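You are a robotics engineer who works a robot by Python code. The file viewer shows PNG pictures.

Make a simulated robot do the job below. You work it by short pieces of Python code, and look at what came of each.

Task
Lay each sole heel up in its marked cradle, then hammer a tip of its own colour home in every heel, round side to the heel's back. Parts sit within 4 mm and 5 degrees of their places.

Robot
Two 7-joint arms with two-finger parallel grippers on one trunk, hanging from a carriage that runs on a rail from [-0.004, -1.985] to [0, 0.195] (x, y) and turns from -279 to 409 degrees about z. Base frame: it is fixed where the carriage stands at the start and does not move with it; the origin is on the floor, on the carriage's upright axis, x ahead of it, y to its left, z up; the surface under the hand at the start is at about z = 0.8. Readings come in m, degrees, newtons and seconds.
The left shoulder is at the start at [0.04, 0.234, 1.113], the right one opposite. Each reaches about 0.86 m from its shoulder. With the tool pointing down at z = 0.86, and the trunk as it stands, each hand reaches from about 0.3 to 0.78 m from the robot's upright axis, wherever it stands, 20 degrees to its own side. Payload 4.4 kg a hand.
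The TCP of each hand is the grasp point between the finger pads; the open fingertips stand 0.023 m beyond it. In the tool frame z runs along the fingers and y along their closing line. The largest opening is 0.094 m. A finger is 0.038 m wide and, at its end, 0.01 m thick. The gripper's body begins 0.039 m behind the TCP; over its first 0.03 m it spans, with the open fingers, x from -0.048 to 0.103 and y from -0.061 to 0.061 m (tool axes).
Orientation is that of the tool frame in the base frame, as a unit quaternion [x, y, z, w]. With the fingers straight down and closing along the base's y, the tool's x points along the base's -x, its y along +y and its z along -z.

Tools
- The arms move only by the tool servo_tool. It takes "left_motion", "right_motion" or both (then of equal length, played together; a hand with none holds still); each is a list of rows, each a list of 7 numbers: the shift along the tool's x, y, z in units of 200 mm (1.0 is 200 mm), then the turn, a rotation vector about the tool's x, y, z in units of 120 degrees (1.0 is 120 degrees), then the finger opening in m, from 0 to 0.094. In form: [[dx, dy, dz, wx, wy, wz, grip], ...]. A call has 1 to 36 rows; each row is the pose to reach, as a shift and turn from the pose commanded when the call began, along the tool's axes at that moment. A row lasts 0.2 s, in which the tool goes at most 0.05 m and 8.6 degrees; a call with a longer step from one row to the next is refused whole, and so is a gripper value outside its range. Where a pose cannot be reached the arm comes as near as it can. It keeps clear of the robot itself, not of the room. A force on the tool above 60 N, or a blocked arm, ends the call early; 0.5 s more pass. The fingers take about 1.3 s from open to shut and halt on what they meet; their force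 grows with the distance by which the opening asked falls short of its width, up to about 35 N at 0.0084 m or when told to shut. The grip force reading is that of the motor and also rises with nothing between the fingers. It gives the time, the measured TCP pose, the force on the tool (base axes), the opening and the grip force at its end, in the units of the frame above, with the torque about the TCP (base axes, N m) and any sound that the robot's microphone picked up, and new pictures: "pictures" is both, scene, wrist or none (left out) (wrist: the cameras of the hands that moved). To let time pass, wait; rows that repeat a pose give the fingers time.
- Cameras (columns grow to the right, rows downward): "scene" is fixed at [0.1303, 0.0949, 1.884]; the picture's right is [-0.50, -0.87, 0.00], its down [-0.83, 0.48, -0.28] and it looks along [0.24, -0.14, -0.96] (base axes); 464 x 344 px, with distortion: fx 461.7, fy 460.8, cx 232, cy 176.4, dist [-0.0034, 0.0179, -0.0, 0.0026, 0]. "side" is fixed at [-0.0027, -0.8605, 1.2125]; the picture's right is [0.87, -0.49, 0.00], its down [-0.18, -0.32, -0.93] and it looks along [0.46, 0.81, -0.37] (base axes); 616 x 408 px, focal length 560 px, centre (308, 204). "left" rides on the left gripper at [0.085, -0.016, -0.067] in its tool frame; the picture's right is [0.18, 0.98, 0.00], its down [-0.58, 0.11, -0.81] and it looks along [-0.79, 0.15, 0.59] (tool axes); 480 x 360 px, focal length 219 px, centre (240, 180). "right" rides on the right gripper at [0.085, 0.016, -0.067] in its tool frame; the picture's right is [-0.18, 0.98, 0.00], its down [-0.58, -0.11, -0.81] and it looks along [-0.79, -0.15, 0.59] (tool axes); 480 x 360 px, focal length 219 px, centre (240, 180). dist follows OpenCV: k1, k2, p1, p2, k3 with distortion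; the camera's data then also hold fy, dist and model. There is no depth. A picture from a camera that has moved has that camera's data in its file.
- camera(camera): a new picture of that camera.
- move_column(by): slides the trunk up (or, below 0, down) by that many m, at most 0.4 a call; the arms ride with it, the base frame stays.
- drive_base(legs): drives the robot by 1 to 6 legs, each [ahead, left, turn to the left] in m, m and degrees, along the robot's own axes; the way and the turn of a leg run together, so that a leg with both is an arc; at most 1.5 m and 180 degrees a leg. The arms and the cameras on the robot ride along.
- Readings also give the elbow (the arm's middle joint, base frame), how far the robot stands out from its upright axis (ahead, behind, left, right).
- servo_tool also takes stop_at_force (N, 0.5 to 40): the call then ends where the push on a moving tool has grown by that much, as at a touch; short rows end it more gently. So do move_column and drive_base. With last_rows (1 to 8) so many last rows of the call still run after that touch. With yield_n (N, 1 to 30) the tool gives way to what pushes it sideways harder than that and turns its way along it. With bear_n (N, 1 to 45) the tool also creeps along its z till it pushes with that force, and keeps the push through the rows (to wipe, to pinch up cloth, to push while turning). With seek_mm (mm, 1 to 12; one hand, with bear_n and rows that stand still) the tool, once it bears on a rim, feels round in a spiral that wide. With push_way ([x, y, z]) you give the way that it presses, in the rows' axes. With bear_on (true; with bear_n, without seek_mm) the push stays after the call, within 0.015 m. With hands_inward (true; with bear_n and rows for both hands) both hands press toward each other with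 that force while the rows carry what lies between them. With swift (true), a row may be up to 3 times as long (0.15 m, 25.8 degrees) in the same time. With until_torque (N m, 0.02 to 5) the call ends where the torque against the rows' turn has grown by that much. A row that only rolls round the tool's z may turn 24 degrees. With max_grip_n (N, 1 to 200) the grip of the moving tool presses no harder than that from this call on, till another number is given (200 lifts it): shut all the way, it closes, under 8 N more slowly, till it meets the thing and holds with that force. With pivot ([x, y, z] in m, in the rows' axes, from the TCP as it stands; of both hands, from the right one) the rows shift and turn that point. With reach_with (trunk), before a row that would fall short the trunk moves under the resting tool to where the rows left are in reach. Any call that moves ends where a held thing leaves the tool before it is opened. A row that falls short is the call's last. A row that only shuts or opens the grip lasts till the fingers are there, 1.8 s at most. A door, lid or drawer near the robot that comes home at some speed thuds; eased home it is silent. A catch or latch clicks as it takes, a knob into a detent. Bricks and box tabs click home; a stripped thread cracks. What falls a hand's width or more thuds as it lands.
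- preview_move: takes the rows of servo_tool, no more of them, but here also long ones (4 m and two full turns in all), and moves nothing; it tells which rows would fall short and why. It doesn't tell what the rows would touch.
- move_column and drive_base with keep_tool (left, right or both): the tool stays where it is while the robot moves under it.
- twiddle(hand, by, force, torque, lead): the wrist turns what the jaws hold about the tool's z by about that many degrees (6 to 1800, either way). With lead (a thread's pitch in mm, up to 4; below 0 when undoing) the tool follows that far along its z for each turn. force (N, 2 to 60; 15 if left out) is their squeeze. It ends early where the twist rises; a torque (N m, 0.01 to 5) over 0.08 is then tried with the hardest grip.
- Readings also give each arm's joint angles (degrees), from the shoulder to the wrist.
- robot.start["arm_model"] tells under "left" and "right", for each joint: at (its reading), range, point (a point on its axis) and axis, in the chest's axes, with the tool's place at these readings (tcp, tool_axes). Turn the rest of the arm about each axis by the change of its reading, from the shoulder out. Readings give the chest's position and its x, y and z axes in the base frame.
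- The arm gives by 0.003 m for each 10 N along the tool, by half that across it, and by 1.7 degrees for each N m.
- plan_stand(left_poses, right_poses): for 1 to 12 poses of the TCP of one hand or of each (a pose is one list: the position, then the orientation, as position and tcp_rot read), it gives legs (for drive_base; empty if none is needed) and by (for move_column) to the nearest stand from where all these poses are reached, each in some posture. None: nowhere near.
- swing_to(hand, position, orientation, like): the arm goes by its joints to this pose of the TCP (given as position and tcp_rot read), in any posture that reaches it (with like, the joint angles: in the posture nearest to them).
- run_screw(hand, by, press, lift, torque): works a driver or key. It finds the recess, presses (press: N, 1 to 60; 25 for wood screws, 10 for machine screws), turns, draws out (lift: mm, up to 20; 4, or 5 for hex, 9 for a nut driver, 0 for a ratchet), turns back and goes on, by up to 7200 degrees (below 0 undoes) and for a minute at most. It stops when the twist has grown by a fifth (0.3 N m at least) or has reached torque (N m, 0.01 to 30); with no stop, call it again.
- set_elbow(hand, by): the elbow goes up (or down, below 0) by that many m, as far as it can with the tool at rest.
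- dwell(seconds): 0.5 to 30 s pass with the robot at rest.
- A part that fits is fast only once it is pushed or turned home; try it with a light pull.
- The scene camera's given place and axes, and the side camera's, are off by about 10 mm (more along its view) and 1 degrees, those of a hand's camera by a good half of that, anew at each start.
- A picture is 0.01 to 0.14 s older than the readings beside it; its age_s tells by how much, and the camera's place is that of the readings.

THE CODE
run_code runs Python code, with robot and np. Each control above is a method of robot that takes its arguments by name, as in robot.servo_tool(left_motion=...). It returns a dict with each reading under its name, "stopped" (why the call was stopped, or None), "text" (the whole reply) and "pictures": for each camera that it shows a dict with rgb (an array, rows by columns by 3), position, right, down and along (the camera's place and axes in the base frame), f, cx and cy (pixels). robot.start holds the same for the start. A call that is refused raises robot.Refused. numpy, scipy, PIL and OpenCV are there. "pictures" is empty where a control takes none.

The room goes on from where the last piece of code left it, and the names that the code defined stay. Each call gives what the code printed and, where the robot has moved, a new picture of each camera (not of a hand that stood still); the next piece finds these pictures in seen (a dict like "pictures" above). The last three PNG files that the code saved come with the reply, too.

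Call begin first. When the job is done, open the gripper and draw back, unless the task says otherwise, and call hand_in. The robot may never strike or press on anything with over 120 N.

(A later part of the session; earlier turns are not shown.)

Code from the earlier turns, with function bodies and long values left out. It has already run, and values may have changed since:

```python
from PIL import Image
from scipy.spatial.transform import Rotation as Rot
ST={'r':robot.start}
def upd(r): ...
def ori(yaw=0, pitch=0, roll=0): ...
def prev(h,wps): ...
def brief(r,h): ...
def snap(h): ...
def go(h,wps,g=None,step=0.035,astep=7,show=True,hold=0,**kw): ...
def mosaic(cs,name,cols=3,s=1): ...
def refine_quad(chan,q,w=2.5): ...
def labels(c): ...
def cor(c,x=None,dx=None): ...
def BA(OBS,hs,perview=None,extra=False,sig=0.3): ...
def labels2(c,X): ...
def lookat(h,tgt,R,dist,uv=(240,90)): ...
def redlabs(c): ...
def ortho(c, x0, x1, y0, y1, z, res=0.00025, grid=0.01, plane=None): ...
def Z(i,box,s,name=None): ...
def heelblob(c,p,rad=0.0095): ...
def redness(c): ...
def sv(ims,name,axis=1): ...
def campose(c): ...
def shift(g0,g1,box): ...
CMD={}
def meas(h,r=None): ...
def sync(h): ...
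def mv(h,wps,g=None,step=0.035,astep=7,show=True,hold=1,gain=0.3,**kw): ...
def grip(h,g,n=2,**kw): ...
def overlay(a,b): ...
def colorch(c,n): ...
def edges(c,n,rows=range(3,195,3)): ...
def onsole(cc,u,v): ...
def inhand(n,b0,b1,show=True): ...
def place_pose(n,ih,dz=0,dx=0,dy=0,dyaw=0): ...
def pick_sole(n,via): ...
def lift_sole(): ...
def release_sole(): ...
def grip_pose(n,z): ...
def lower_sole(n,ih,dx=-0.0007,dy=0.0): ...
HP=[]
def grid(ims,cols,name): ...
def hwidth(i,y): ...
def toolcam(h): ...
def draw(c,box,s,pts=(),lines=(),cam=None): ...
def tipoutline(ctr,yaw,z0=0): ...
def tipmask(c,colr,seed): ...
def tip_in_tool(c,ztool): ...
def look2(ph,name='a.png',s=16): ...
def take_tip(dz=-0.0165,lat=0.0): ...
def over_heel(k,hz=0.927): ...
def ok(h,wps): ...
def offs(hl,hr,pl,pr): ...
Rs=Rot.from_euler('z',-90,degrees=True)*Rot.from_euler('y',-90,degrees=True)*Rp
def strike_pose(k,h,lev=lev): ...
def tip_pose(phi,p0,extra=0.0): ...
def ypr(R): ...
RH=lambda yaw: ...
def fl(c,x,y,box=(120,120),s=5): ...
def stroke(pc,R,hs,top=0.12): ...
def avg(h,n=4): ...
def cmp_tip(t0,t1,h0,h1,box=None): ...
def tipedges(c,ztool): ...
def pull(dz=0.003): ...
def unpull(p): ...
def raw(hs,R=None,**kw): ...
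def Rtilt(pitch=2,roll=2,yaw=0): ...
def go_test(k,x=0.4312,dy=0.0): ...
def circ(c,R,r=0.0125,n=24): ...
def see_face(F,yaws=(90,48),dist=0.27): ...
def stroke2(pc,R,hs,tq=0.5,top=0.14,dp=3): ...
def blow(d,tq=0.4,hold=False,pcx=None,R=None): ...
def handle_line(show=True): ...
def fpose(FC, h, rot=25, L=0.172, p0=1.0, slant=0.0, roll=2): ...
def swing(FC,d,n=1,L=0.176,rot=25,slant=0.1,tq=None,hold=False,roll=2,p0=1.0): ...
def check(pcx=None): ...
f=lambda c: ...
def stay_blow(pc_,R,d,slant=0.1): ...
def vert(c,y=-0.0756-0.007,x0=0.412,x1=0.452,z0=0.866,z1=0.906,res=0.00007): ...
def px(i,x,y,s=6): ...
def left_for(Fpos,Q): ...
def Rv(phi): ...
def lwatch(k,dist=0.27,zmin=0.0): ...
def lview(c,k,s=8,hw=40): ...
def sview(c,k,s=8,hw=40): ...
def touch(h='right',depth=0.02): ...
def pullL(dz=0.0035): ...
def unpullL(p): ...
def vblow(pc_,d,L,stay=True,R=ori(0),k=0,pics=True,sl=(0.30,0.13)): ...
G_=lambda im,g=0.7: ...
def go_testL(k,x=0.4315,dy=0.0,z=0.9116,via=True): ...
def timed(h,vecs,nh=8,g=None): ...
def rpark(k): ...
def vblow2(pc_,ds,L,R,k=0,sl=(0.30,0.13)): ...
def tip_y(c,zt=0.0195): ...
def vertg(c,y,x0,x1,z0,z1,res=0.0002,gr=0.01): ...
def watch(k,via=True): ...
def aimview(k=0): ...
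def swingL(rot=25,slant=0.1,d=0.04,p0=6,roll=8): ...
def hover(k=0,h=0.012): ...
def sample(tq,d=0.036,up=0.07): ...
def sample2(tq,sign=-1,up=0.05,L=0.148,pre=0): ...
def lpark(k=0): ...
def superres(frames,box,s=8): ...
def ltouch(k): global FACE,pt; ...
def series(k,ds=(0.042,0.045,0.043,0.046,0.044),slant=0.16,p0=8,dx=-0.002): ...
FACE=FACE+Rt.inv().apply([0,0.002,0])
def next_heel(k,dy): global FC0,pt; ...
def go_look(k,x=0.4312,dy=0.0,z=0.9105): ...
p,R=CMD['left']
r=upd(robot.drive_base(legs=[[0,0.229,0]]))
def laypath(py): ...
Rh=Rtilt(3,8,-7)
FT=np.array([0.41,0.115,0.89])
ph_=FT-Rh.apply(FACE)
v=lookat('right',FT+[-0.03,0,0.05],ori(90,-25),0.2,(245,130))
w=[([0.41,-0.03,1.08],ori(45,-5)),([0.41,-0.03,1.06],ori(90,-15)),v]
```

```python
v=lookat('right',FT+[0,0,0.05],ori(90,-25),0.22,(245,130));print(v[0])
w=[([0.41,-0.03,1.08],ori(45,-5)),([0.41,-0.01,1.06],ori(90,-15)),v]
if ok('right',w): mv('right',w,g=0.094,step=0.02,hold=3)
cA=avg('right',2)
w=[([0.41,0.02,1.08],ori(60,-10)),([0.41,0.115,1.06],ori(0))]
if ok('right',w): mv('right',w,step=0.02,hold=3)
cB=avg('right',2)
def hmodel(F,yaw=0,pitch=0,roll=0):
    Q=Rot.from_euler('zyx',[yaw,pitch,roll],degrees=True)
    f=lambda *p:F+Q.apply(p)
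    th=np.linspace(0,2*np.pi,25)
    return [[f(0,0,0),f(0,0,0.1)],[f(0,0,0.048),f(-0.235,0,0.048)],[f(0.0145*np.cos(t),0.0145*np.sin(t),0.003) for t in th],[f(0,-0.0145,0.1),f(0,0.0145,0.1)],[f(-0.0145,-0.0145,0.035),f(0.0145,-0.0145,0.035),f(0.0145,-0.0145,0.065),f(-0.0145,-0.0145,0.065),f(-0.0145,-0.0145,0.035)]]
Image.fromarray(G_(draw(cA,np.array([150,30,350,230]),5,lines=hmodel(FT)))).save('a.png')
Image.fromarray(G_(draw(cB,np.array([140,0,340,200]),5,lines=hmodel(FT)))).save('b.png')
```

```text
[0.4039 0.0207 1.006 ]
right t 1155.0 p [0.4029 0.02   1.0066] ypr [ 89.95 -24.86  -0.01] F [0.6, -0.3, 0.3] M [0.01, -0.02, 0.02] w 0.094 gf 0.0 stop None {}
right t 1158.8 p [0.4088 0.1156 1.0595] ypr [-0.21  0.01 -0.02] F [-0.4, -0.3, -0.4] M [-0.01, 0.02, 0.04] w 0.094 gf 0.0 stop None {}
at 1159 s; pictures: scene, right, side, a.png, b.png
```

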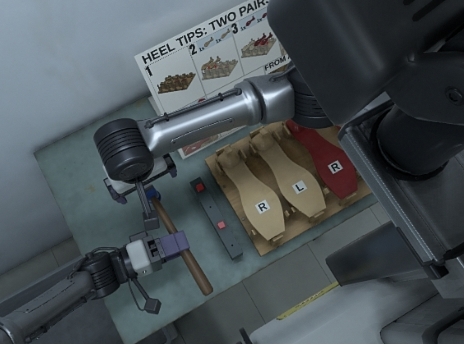

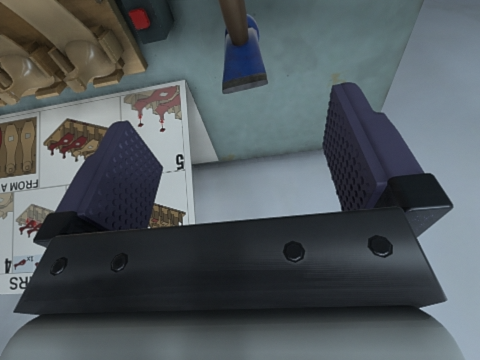

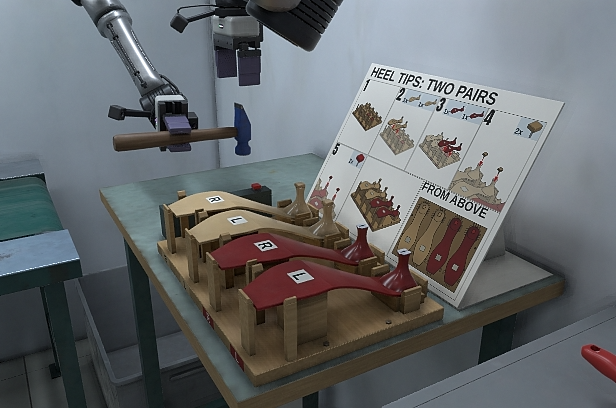

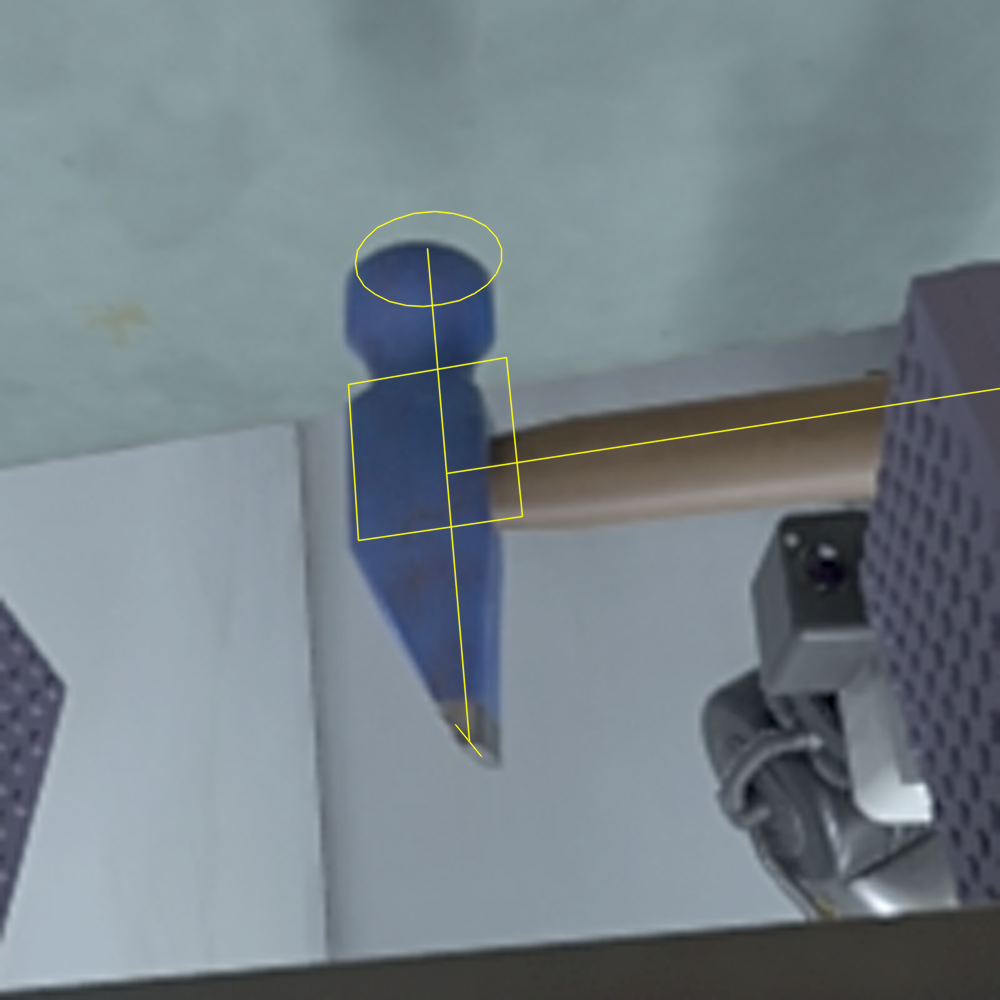

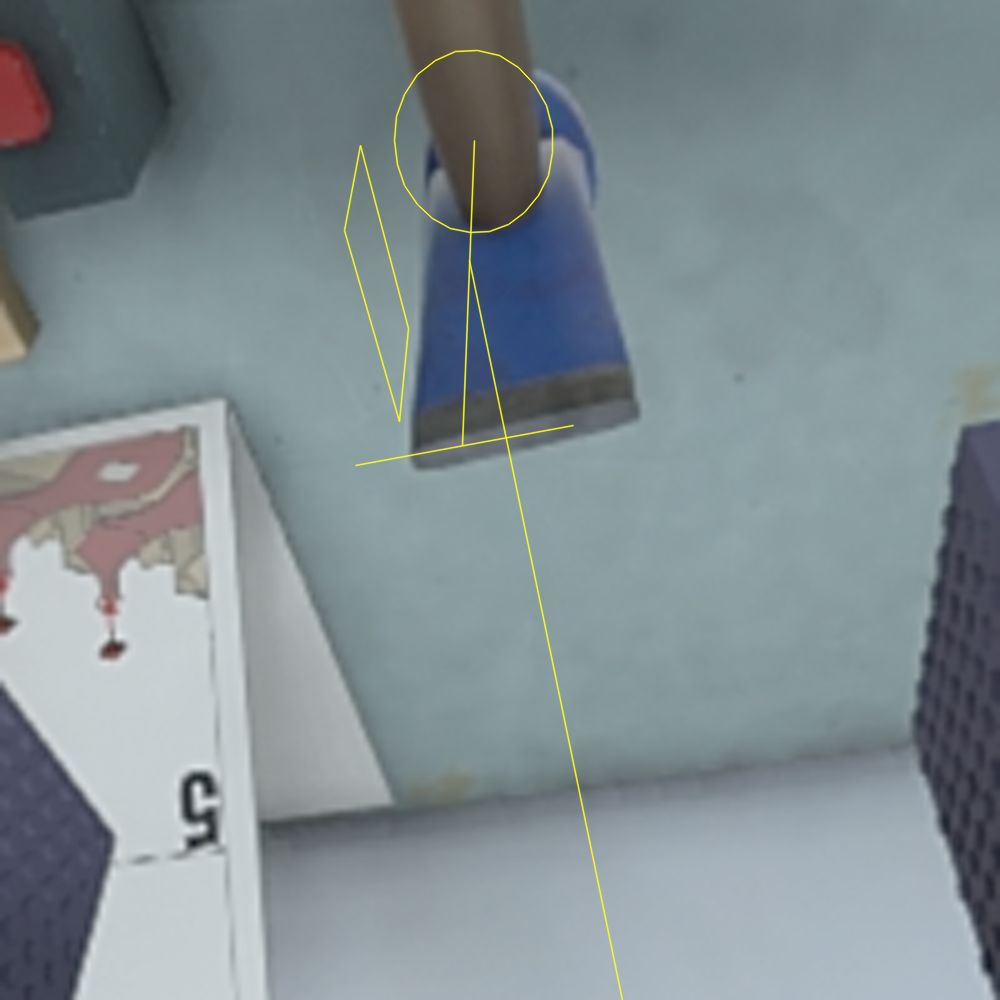

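```python
lp,lR=meas('left');FACE=lR.inv().apply(np.array([0.4115,0.122,0.890])-lp);print(FACE)
Rh=Rtilt(0,8.5,-9.5);FT=np.array([0.41,0.115,0.885]);ph_=FT-Rh.apply(FACE);print(ph_)
if ok('left',[(ph_,Rh)]): mv('left',[(ph_,Rh)],step=0.005,astep=2,hold=3)
v=lookat('right',FT+[0,0,0.05],ori(90,-35),0.22,(245,130));print(v[0])
w=[([0.41,0.02,1.08],ori(60,-10)),([0.41,-0.01,1.04],ori(90,-25)),v]
if ok('right',w): mv('right',w,g=0.094,step=0.02,hold=3)
cA=avg('right',2)
w=[([0.41,0.02,1.08],ori(60,-10)),([0.41,0.115,1.07],ori(0)),([0.41,0.115,1.03],ori(0))]
if ok('right',w): mv('right',w,step=0.02,hold=3)
cB=avg('right',2)
def hmodel(F,yaw=0,pitch=0,roll=0):
    Q=Rot.from_euler('zyx',[yaw,pitch,roll],degrees=True)
    f=lambda *p:F+Q.apply(p)
    th=np.linspace(0,2*np.pi,25)
    return [[f(0,0,0),f(0,0,0.1)],[f(0,0,0.048),f(-0.06,0,0.048)],[f(0.0145*np.cos(t),0.0145*np.sin(t),0.006) for t in th],[f(-0.005,-0.0145,0.1),f(-0.005,0.0145,0.1)],[f(-0.0145,-0.0145,0.035),f(0.0145,-0.0145,0.035),f(0.0145,-0.0145,0.065),f(-0.0145,-0.0145,0.065),f(-0.0145,-0.0145,0.035)]]
Image.fromarray(G_(draw(cA,np.array([150,30,350,230]),5,lines=hmodel(FT)))).save('a.png')
Image.fromarray(G_(draw(cB,np.array([140,0,340,200]),5,lines=hmodel(FT)))).save('b.png')
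```

```text
[-0.1222  0.0516 -0.0035]
[0.2877 0.1242 0.9355]
left t 1160.1 p [0.2886 0.1242 0.9355] ypr [-9.37  0.16  8.36] F [0.0, -0.1, -4.4] M [0.06, 0.47, -0.03] w 0.0248 gf 35.0 stop None {}
[0.4039 0.0107 0.9836]
right t 1164.4 p [0.4045 0.0099 0.9836] ypr [ 90.32 -35.09  -0.27] F [-0.1, -0.2, 0.2] M [0.01, 0.0, -0.01] w 0.094 gf 0.0 stop None {}
right t 1168.5 p [0.4106 0.1149 1.0304] ypr [0.1  0.03 0.14] F [0.2, 0.7, 0.7] M [0.01, 0.04, -0.01] w 0.094 gf 0.1 stop None {}
at 1169 s; pictures: scene, right, left, side, a.png, b.png
```

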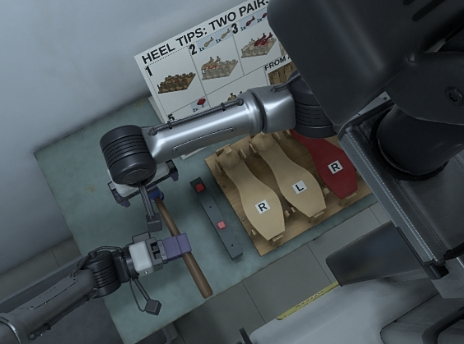

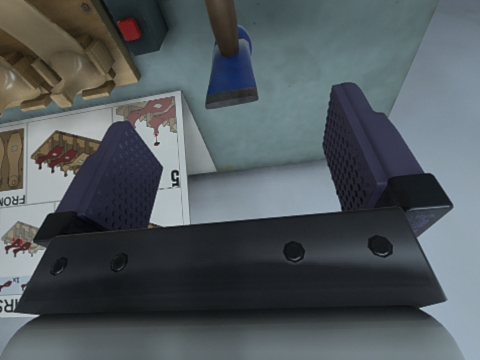

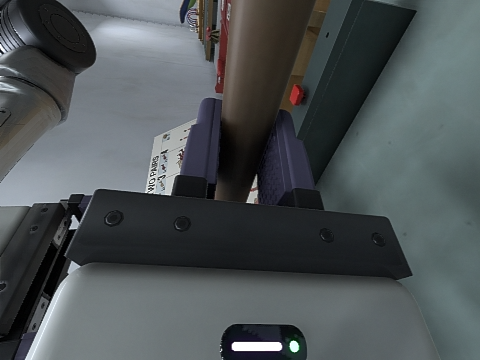

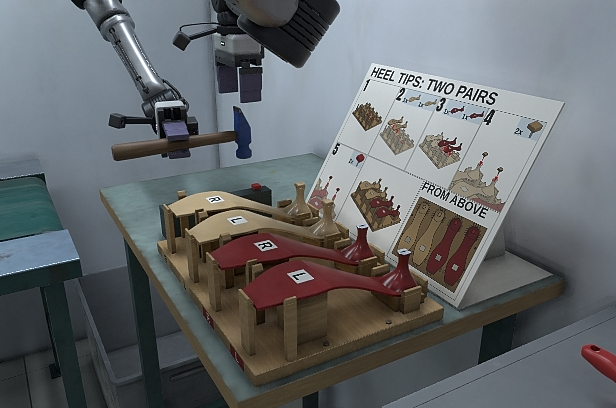

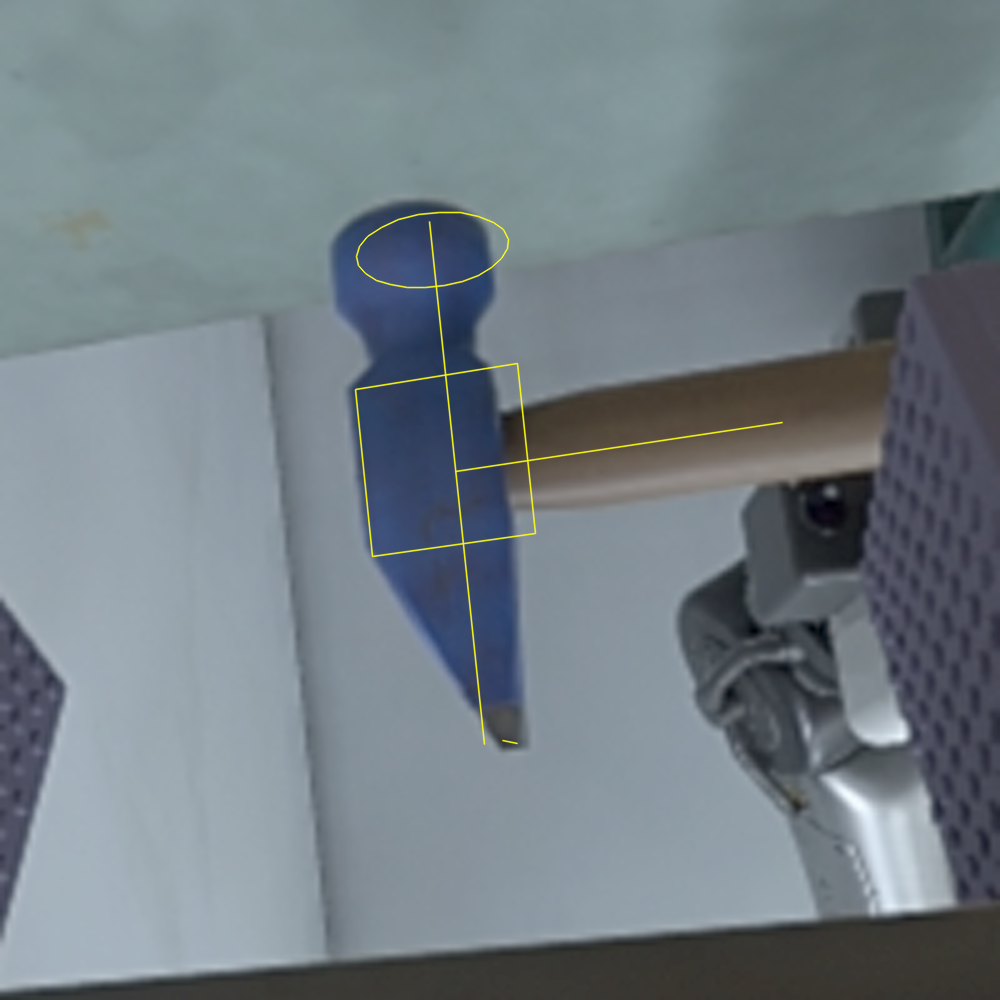

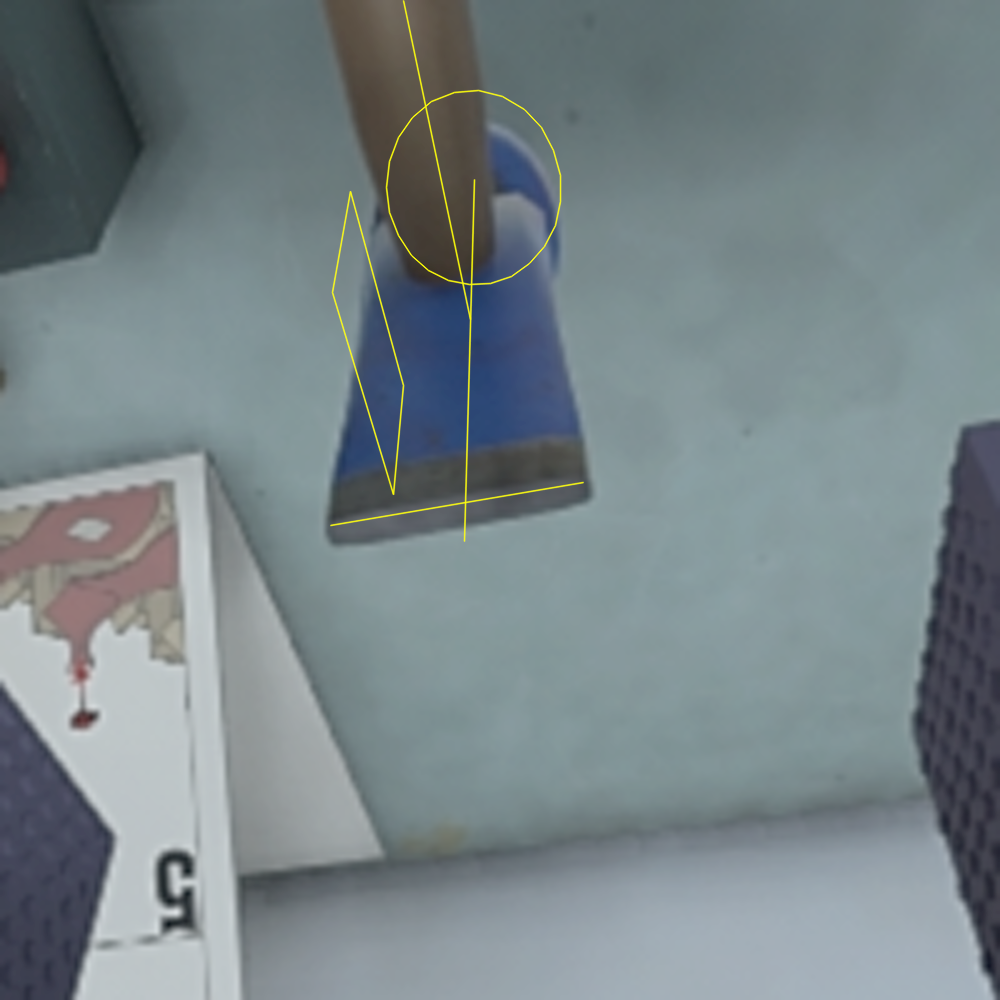

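```python
mv('right',[([0.4125,0.1148,1.02],ori(0))],g=0.040,step=0.005,hold=6)
r=mv('right',[([0.4125,0.1148,0.958],ori(0))],step=0.003,stop_at_force=4,hold=2,gain=0)
c=snap('right');Image.fromarray(G_(Z(c,(140,40,340,240),4))).save('a.png');Z(snap('side'),(100,40,320,190),5,'b.png');
```

```text
right t 1170.8 p [0.4129 0.1151 1.0189] ypr [ 0.17  0.35 -0.15] F [-0.5, -0.1, 0.7] M [-0.02, -0.01, 0.01] w 0.0671 gf 0.0 stop None {}
right t 1175.8 p [0.4124 0.115  0.9575] ypr [ 0.14  0.07 -0.06] F [0.3, -0.3, -0.2] M [0.05, -0.02, -0.01] w 0.0399 gf 0.0 stop None {}
at 1176 s; pictures: scene, right, side, a.png, b.png
```

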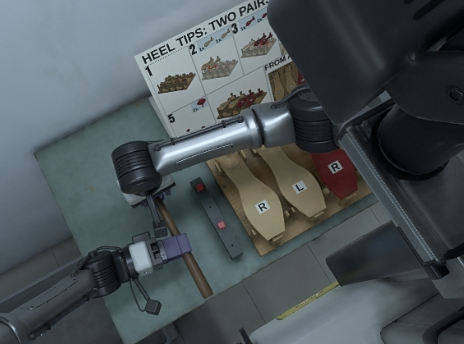

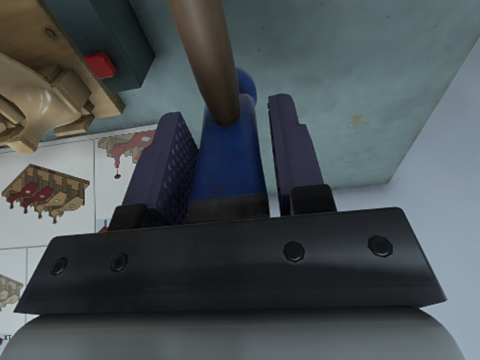

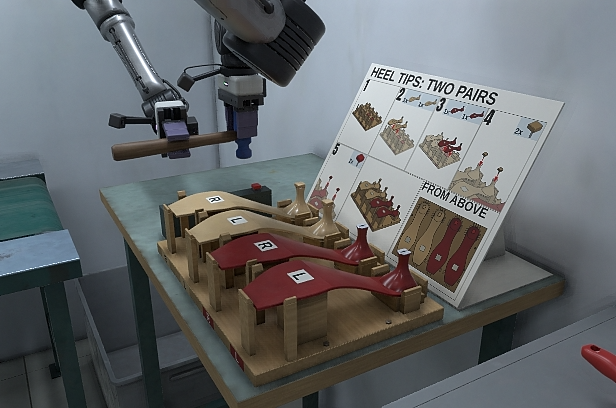

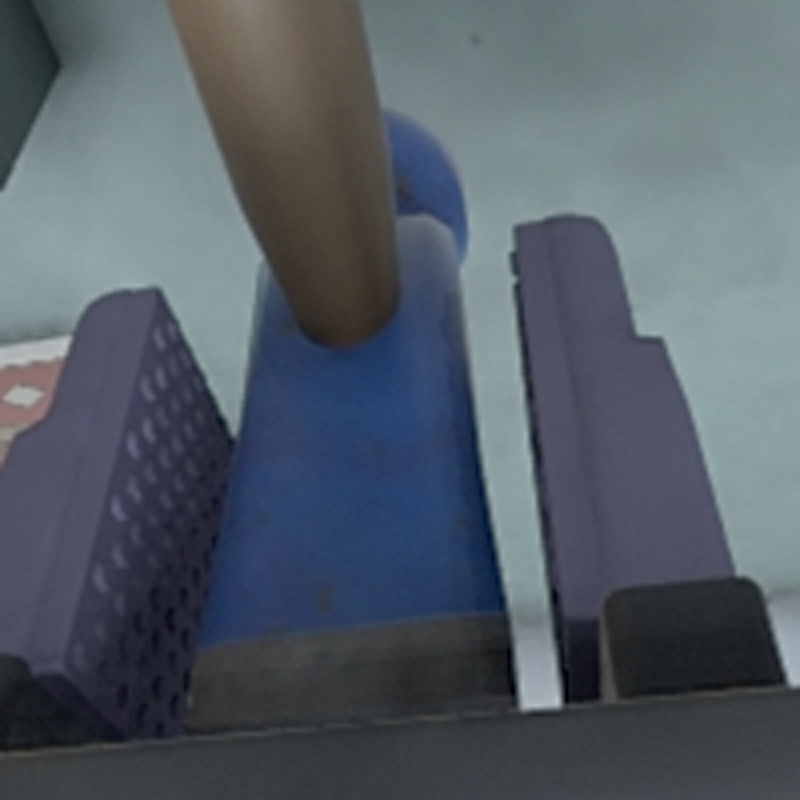

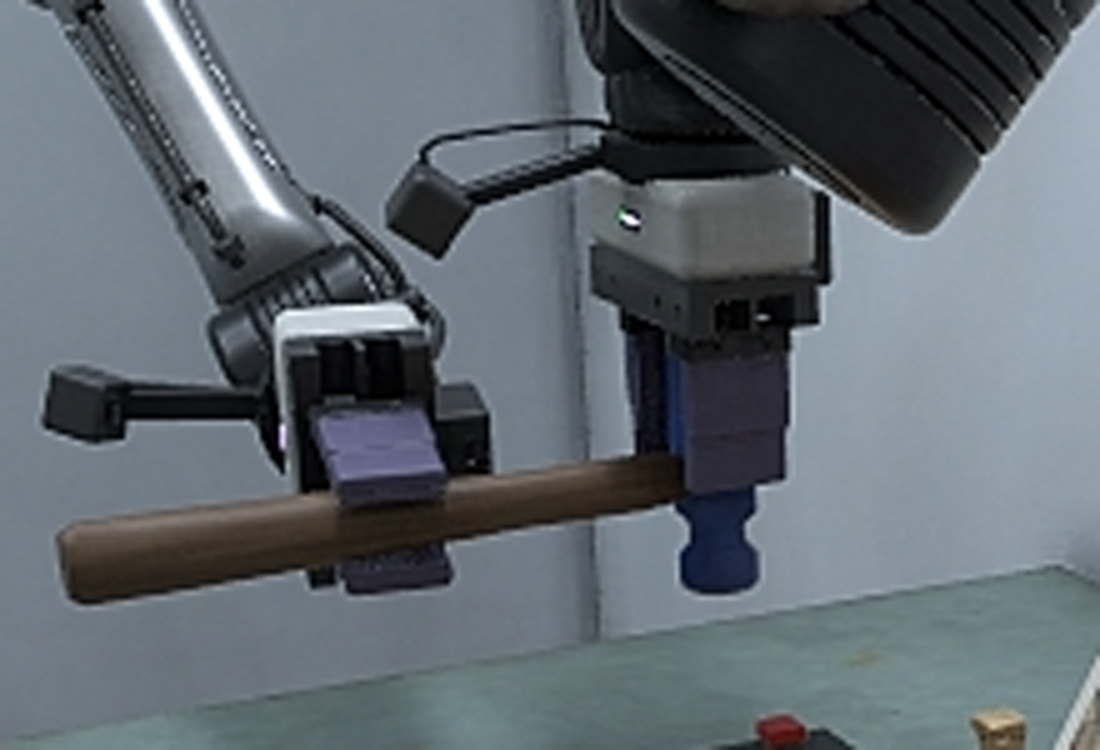

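```python
mv('right',[([0.4125,0.1148,0.959],ori(0))],step=0.003,hold=1,gain=0)
r=grip('right',0.0,n=4,max_grip_n=200);brief(r,'left')
if 0.024<r['right_grip_width']<0.031 and r['right_grip_force']>30:
    r=grip('left',0.030,n=3);brief(r,'right')
    r=grip('left',0.042,n=3);brief(r,'right')
Z(snap('side'),(100,40,320,190),5,'b.png');
```

```text
right t 1176.3 p [0.4133 0.1155 0.9591] ypr [ 0.11  0.06 -0.09] F [-0.4, -0.3, -0.5] M [0.01, 0.01, 0.0] w 0.0399 gf 0.0 stop None {}
right t 1177.9 p [0.4134 0.1159 0.9582] ypr [ 0.11  0.   -0.11] F [0.4, 0.4, -0.5] M [-0.13, -0.01, -0.05] w 0.0295 gf 34.9 stop None
left t 1177.9 p [0.2887 0.123  0.9358] ypr [-9.45  0.11  8.56] F [-1.5, -1.3, -4.9] M [0.19, 0.55, -0.04] w 0.0248 gf 34.7 stop None
left t 1178.9 p [0.289  0.1231 0.936 ] ypr [-9.44  0.11  8.47] F [0.5, 0.2, -0.1] M [-0.01, 0.05, -0.01] w 0.03 gf 0.1 stop None
right t 1178.9 p [0.4125 0.1157 0.9573] ypr [ 0.11 -0.11 -0.11] F [0.6, -0.8, 0.2] M [-0.03, -0.12, -0.01] w 0.0295 gf 35.0 stop None
left t 1180.1 p [0.2886 0.1229 0.9358] ypr [-9.44  0.11  8.47] F [-0.5, 0.1, -0.2] M [0.0, -0.01, 0.0] w 0.042 gf 0.1 stop None
right t 1180.1 p [0.4125 0.1158 0.9575] ypr [ 0.11 -0.11 -0.11] F [-0.5, -0.5, 0.0] M [0.01, -0.08, 0.01] w 0.0295 gf 35.8 stop None
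at 1180 s; pictures: scene, right, left, side, b.png
```

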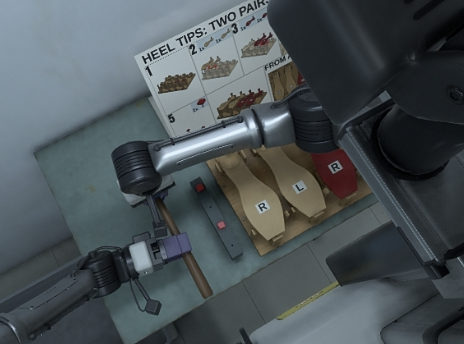

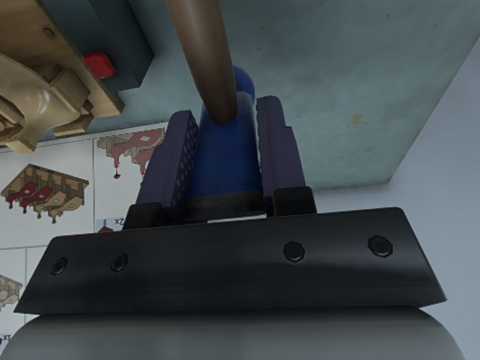

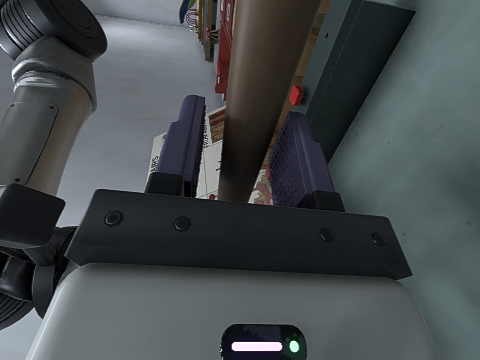

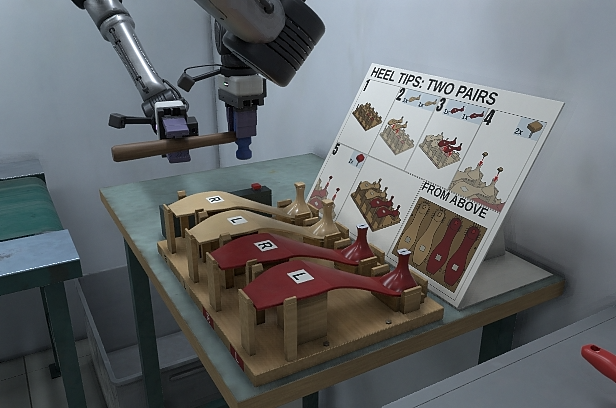

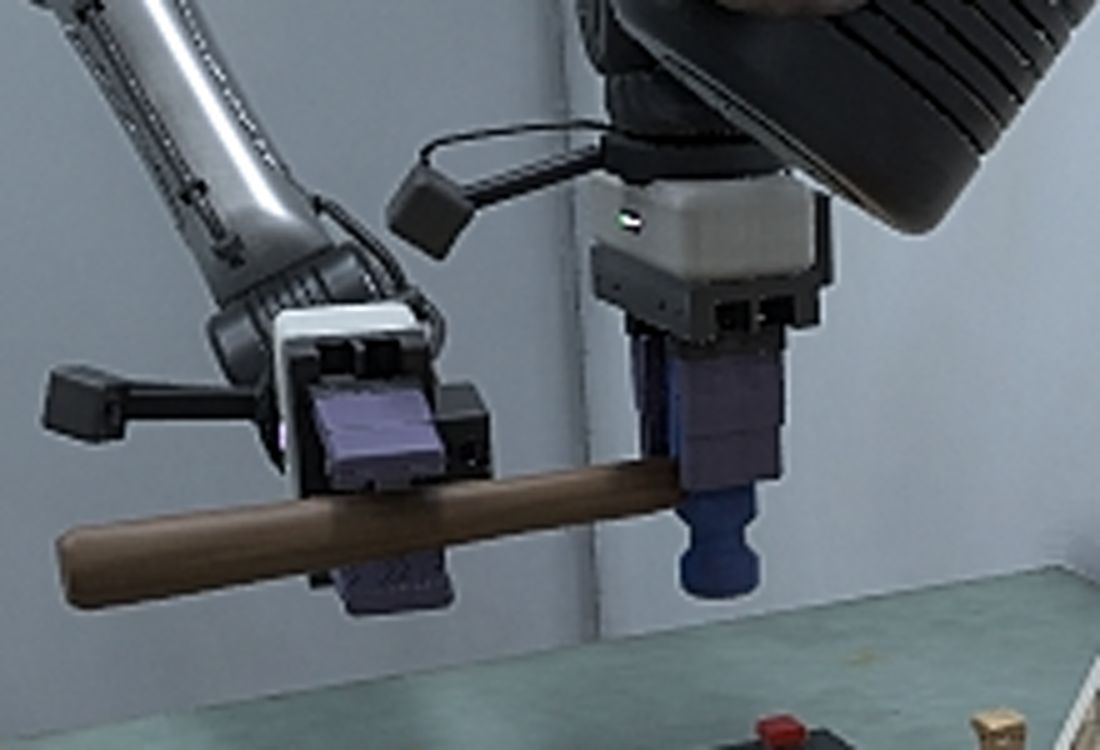

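```python
sync('right');p,R=CMD['left']
r=mv('left',[(p+R.apply([0,0,-0.05]),R)],step=0.004,stop_at_force=4,hold=1)
if not r['stopped']:
    w=[([0.31,0.24,1.0],R),([0.36,0.25,1.14],Rs)]
    if ok('left',w): mv('left',w,step=0.025,hold=1)
    p,R=CMD['right']
    mv('right',[([0.41,0.09,1.02],ori(0)),([0.42,-0.076,1.03],ori(0))],step=0.02,hold=1)
    r=upd(robot.swing_to(hand='left',position=[0.37,0.23,1.14],orientation=list(ori(0).as_quat()),like=[70,45,-80,110,75,-95,50]));sync('left');print(r['text'])
```

```text
left t 1183.2 p [0.297  0.1729 0.9427] ypr [-9.42  0.12  8.47] F [0.0, -0.8, 0.6] M [-0.01, -0.04, 0.01] w 0.042 gf 0.0 stop None {}
left t 1185.8 p [0.3609 0.2507 1.1413] ypr [0.   0.1  0.27] F [0.0, -0.2, -0.2] M [-0.01, 0.01, -0.03] w 0.042 gf 0.1 stop None {}
right t 1189.2 p [ 0.4192 -0.0779  1.0303] ypr [-0.35 -0.27 -0.04] F [-0.7, 0.1, -4.1] M [0.05, -0.11, -0.01] w 0.0295 gf 34.6 stop None {}
time: 1193.4
left_position: [0.3696, 0.2317, 1.1397]
left_tcp_rot: [-0.002, 1.0, 0.0, 0.001]
left_ft_force: [-0.1, 0.0, 0.3]
left_moment: [0.05, 0.03, 0.0]
left_grip_width: 0.042
left_grip_force: 0.0
left_joint angles: [64.7, 67.6, -73.2, 132.7, 78.5, -91.3, 63.8]
left_elbow: [0.1987, 0.5078, 1.3016]
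right_position: [0.4185, -0.0765, 1.0303]
right_tcp_rot: [0.003, 1.0, 0.0, 0.002]
right_ft_force: [-0.4, -1.1, -5.7]
right_moment: [-0.03, -0.08, 0.03]
right_grip_width: 0.0295
right_grip_force: 35.3
right_joint angles: [55.2, 19.9, -77.6, 106.7, 58.2, -98.0, 81.1]
right_elbow: [0.3414, -0.3925, 1.1656]
trunk travel left (down, up): [-0.503, 0.267]
robot x, y, heading: [0.003, -0.0622, 0.1]
stands out: [0.468, 0.094, 0.641, 0.398]
chest position: [-0.0001, -0.0584, 1.3653]
chest axes: [[1.0, -0.0002, -0.0002], [0.0002, 1.0, 0.0001], [0.0002, -0.0001, 1.0]]
at 1193 s; pictures: scene, right, left, side
```

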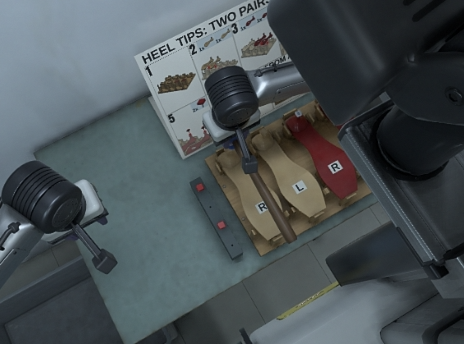

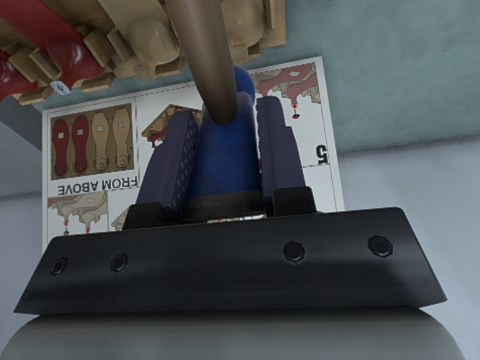

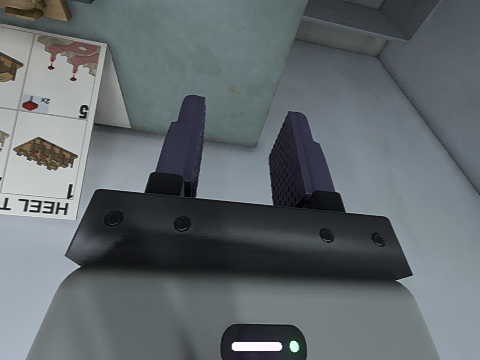

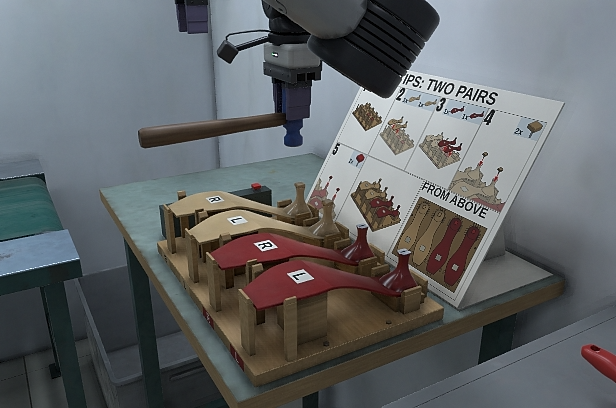

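```python
lwatch(0)
h=HP[0]
mv('right',[([h[0]+0.001,h[1],1.0],ori(0)),([h[0]+0.001,h[1],0.974],ori(0))],step=0.015,hold=3)
PC=touch();print(PC)
lc=snap('left');sd=snap('side');sv([lview(lc,0,6,50),sview(sd,0,6,50)],'a.png')
```

```text
[0.3891 0.0702 0.9694]
left t 1197.2 p [0.388  0.0706 0.9692] ypr [-80.08 -21.97   0.12] F [-0.3, 0.2, 0.6] M [-0.01, 0.03, -0.03] w 0.094 gf 0.0 stop None {}
right t 1198.8 p [ 0.4318 -0.0753  0.9734] ypr [-0.24  0.06  0.21] F [-0.7, -0.2, -4.8] M [-0.02, -0.08, 0.0] w 0.0295 gf 34.9 stop None {}
right t 1203.3 p [ 0.4313 -0.0751  0.9609] ypr [-0.25  0.1   0.29] F [0.1, 0.5, -2.6] M [0.03, -0.1, -0.02] w 0.0295 gf 35.0 stop stopped in row 20 (right hand): the force on the tool changed by as much as was asked; the commanded pose now lies on the row's line, as far along as the tool got {}
[ 0.4313 -0.0751  0.9609]
at 1203 s; pictures: scene, right, left, side, a.png
```

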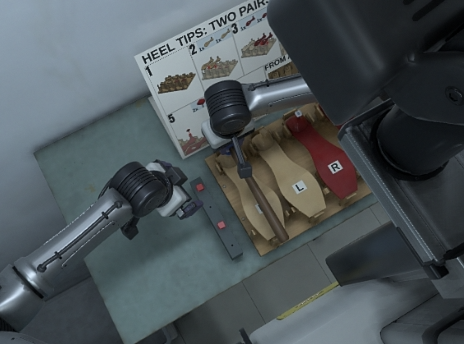

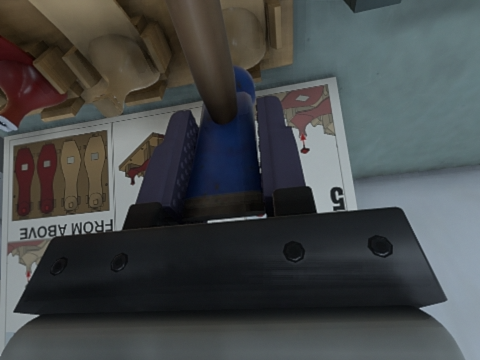

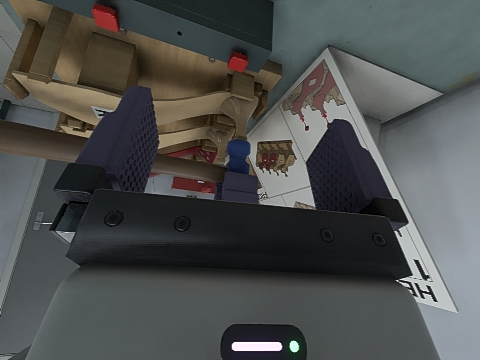

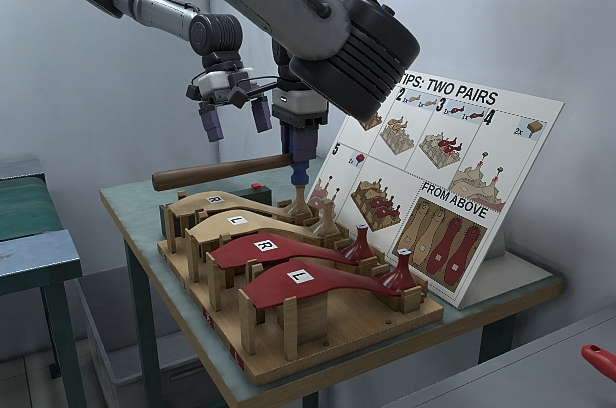

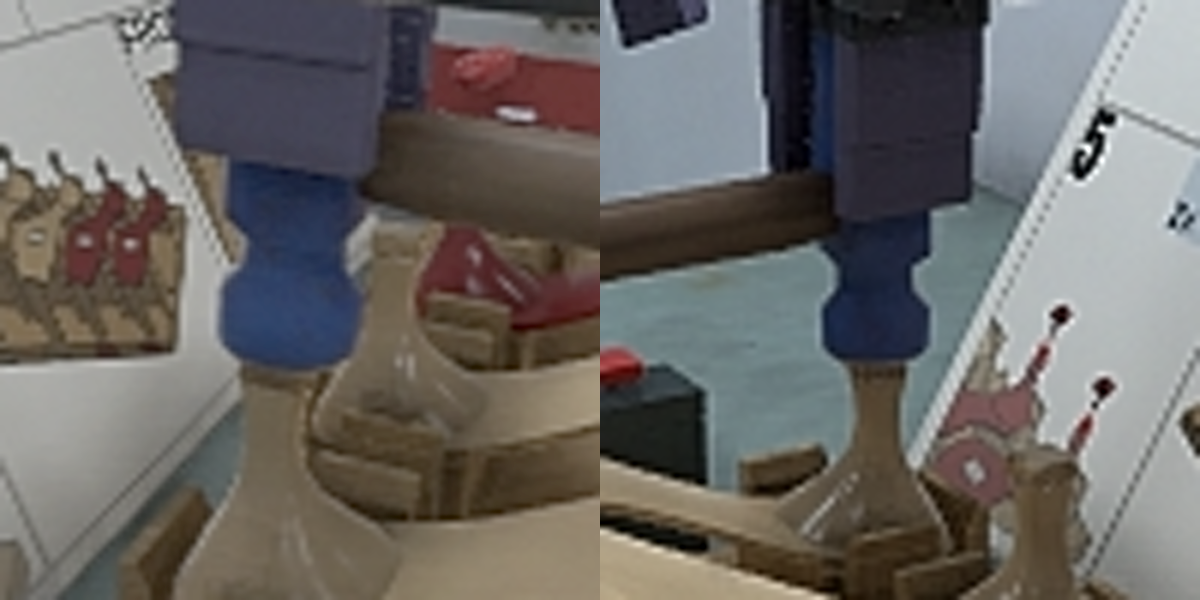

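```python
PC=np.array([0.4318,-0.0756,0.9612])
r=vblow(PC,0.018,0.075,k=0)
import shutil;shutil.copy('a.png','b.png')
h=HP[1]
mv('right',[([h[0]+0.001,h[1],0.995],ori(0)),([h[0]+0.001,h[1],0.972],ori(0))],step=0.015,hold=3)
PC=touch();print(PC)
lc=snap('left');sd=snap('side');sv([lview(lc,1,6,50),sview(sd,1,6,50)],'a.png')
```

```text
right t 1205.9 p [ 0.4295 -0.0784  0.9559] ypr [0.23 0.23 0.  ] F [-4.4, -1.3, 24.0] M [-0.03, 0.12, 0.0] w 0.029 gf 34.9 stop None
right t 1209.5 p [ 0.4334 -0.1692  0.9717] ypr [ 0.2   0.19 -0.22] F [-0.2, 0.7, -4.5] M [-0.02, -0.08, 0.0] w 0.0289 gf 35.5 stop None {}
right t 1214.4 p [ 0.4328 -0.1682  0.9579] ypr [ 0.21  0.15 -0.25] F [-0.3, -0.5, -2.7] M [-0.01, -0.1, 0.01] w 0.0289 gf 35.1 stop stopped in row 22 (right hand): the force on the tool changed by as much as was asked; the commanded pose now lies on the row's line, as far along as the tool got {}
[ 0.4328 -0.1682  0.9579]
at 1214 s; pictures: scene, right, side, b.png, a.png
```

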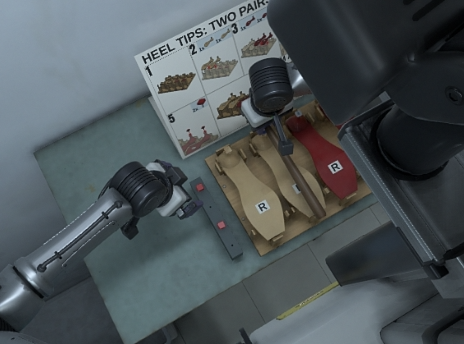

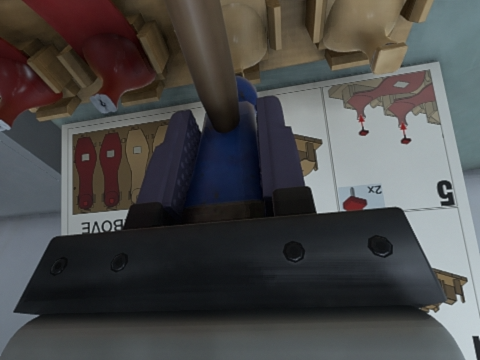

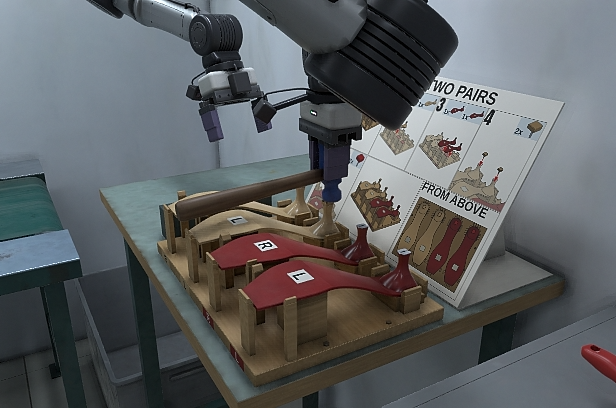

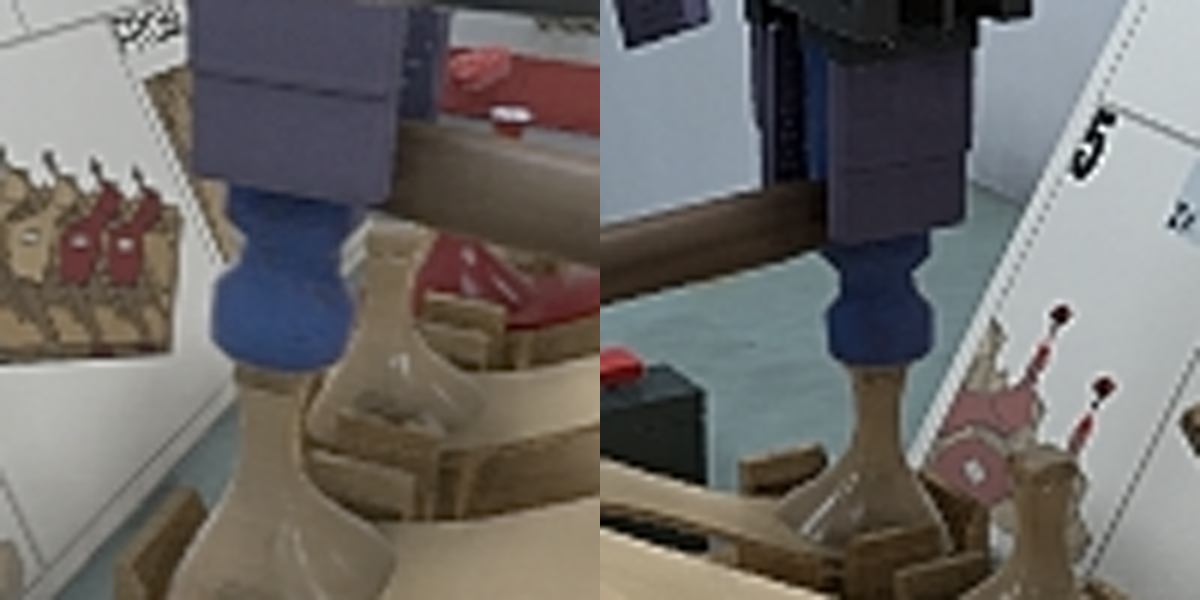

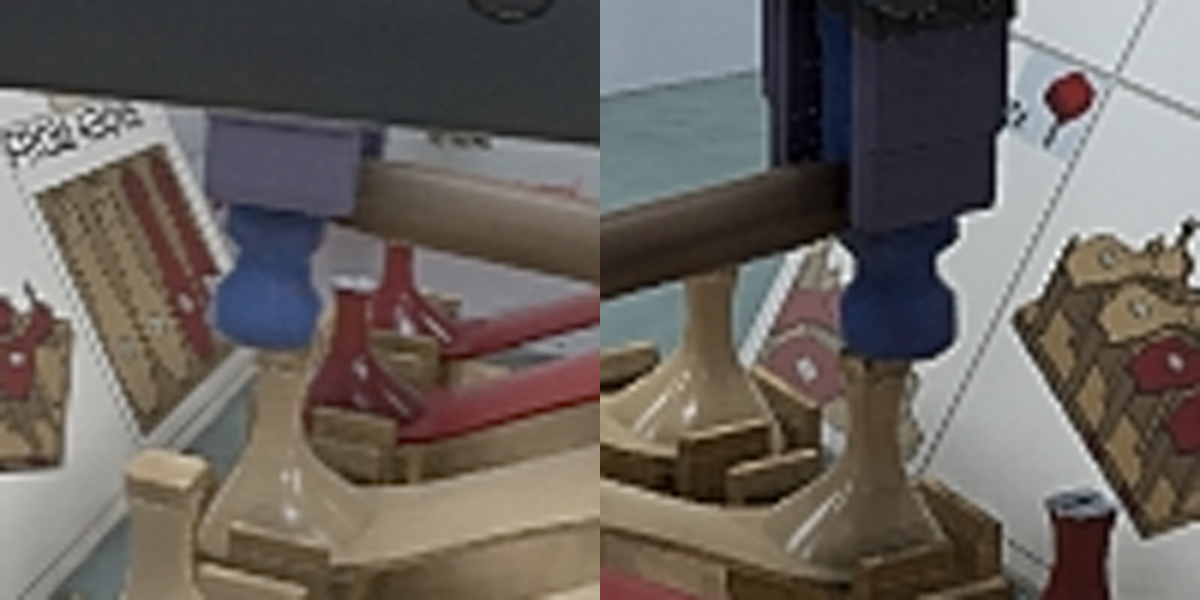

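```python
RB=ori(0,5)
mv('right',[([0.433,-0.1675,0.966],ori(0)),([0.4335,-0.1675,0.966],RB)],step=0.005,astep=2,hold=3)
PC=touch();print(PC)
lc=snap('left');sd=snap('side');sv([lview(lc,1,6,50),sview(sd,1,6,50)],'b.png')
if PC is not None:
    PC=PC+[0,0,0.0003]
    r=vblow(PC,0.018,0.07,k=1,R=RB)
```

```text
right t 1216.1 p [ 0.4334 -0.168   0.964 ] ypr [0.08 4.65 0.04] F [1.1, 0.2, -3.9] M [0.02, -0.06, -0.03] w 0.0289 gf 35.0 stop None {}
right t 1219.2 p [ 0.4328 -0.1676  0.9563] ypr [0.07 4.7  0.06] F [-0.6, -0.2, -4.1] M [0.05, -0.02, -0.02] w 0.0289 gf 35.0 stop stopped in row 13 (right hand): the force on the tool changed by as much as was asked; the commanded pose now lies on the row's line, as far along as the tool got {}
[ 0.4328 -0.1676  0.9563]
right t 1221.1 p [ 0.4301 -0.1693  0.9504] ypr [0.1  5.04 0.23] F [-1.8, 0.8, 18.9] M [0.04, 0.01, -0.02] w 0.0284 gf 35.1 stop None
at 1222 s; pictures: scene, right, side, b.png, a.png
```

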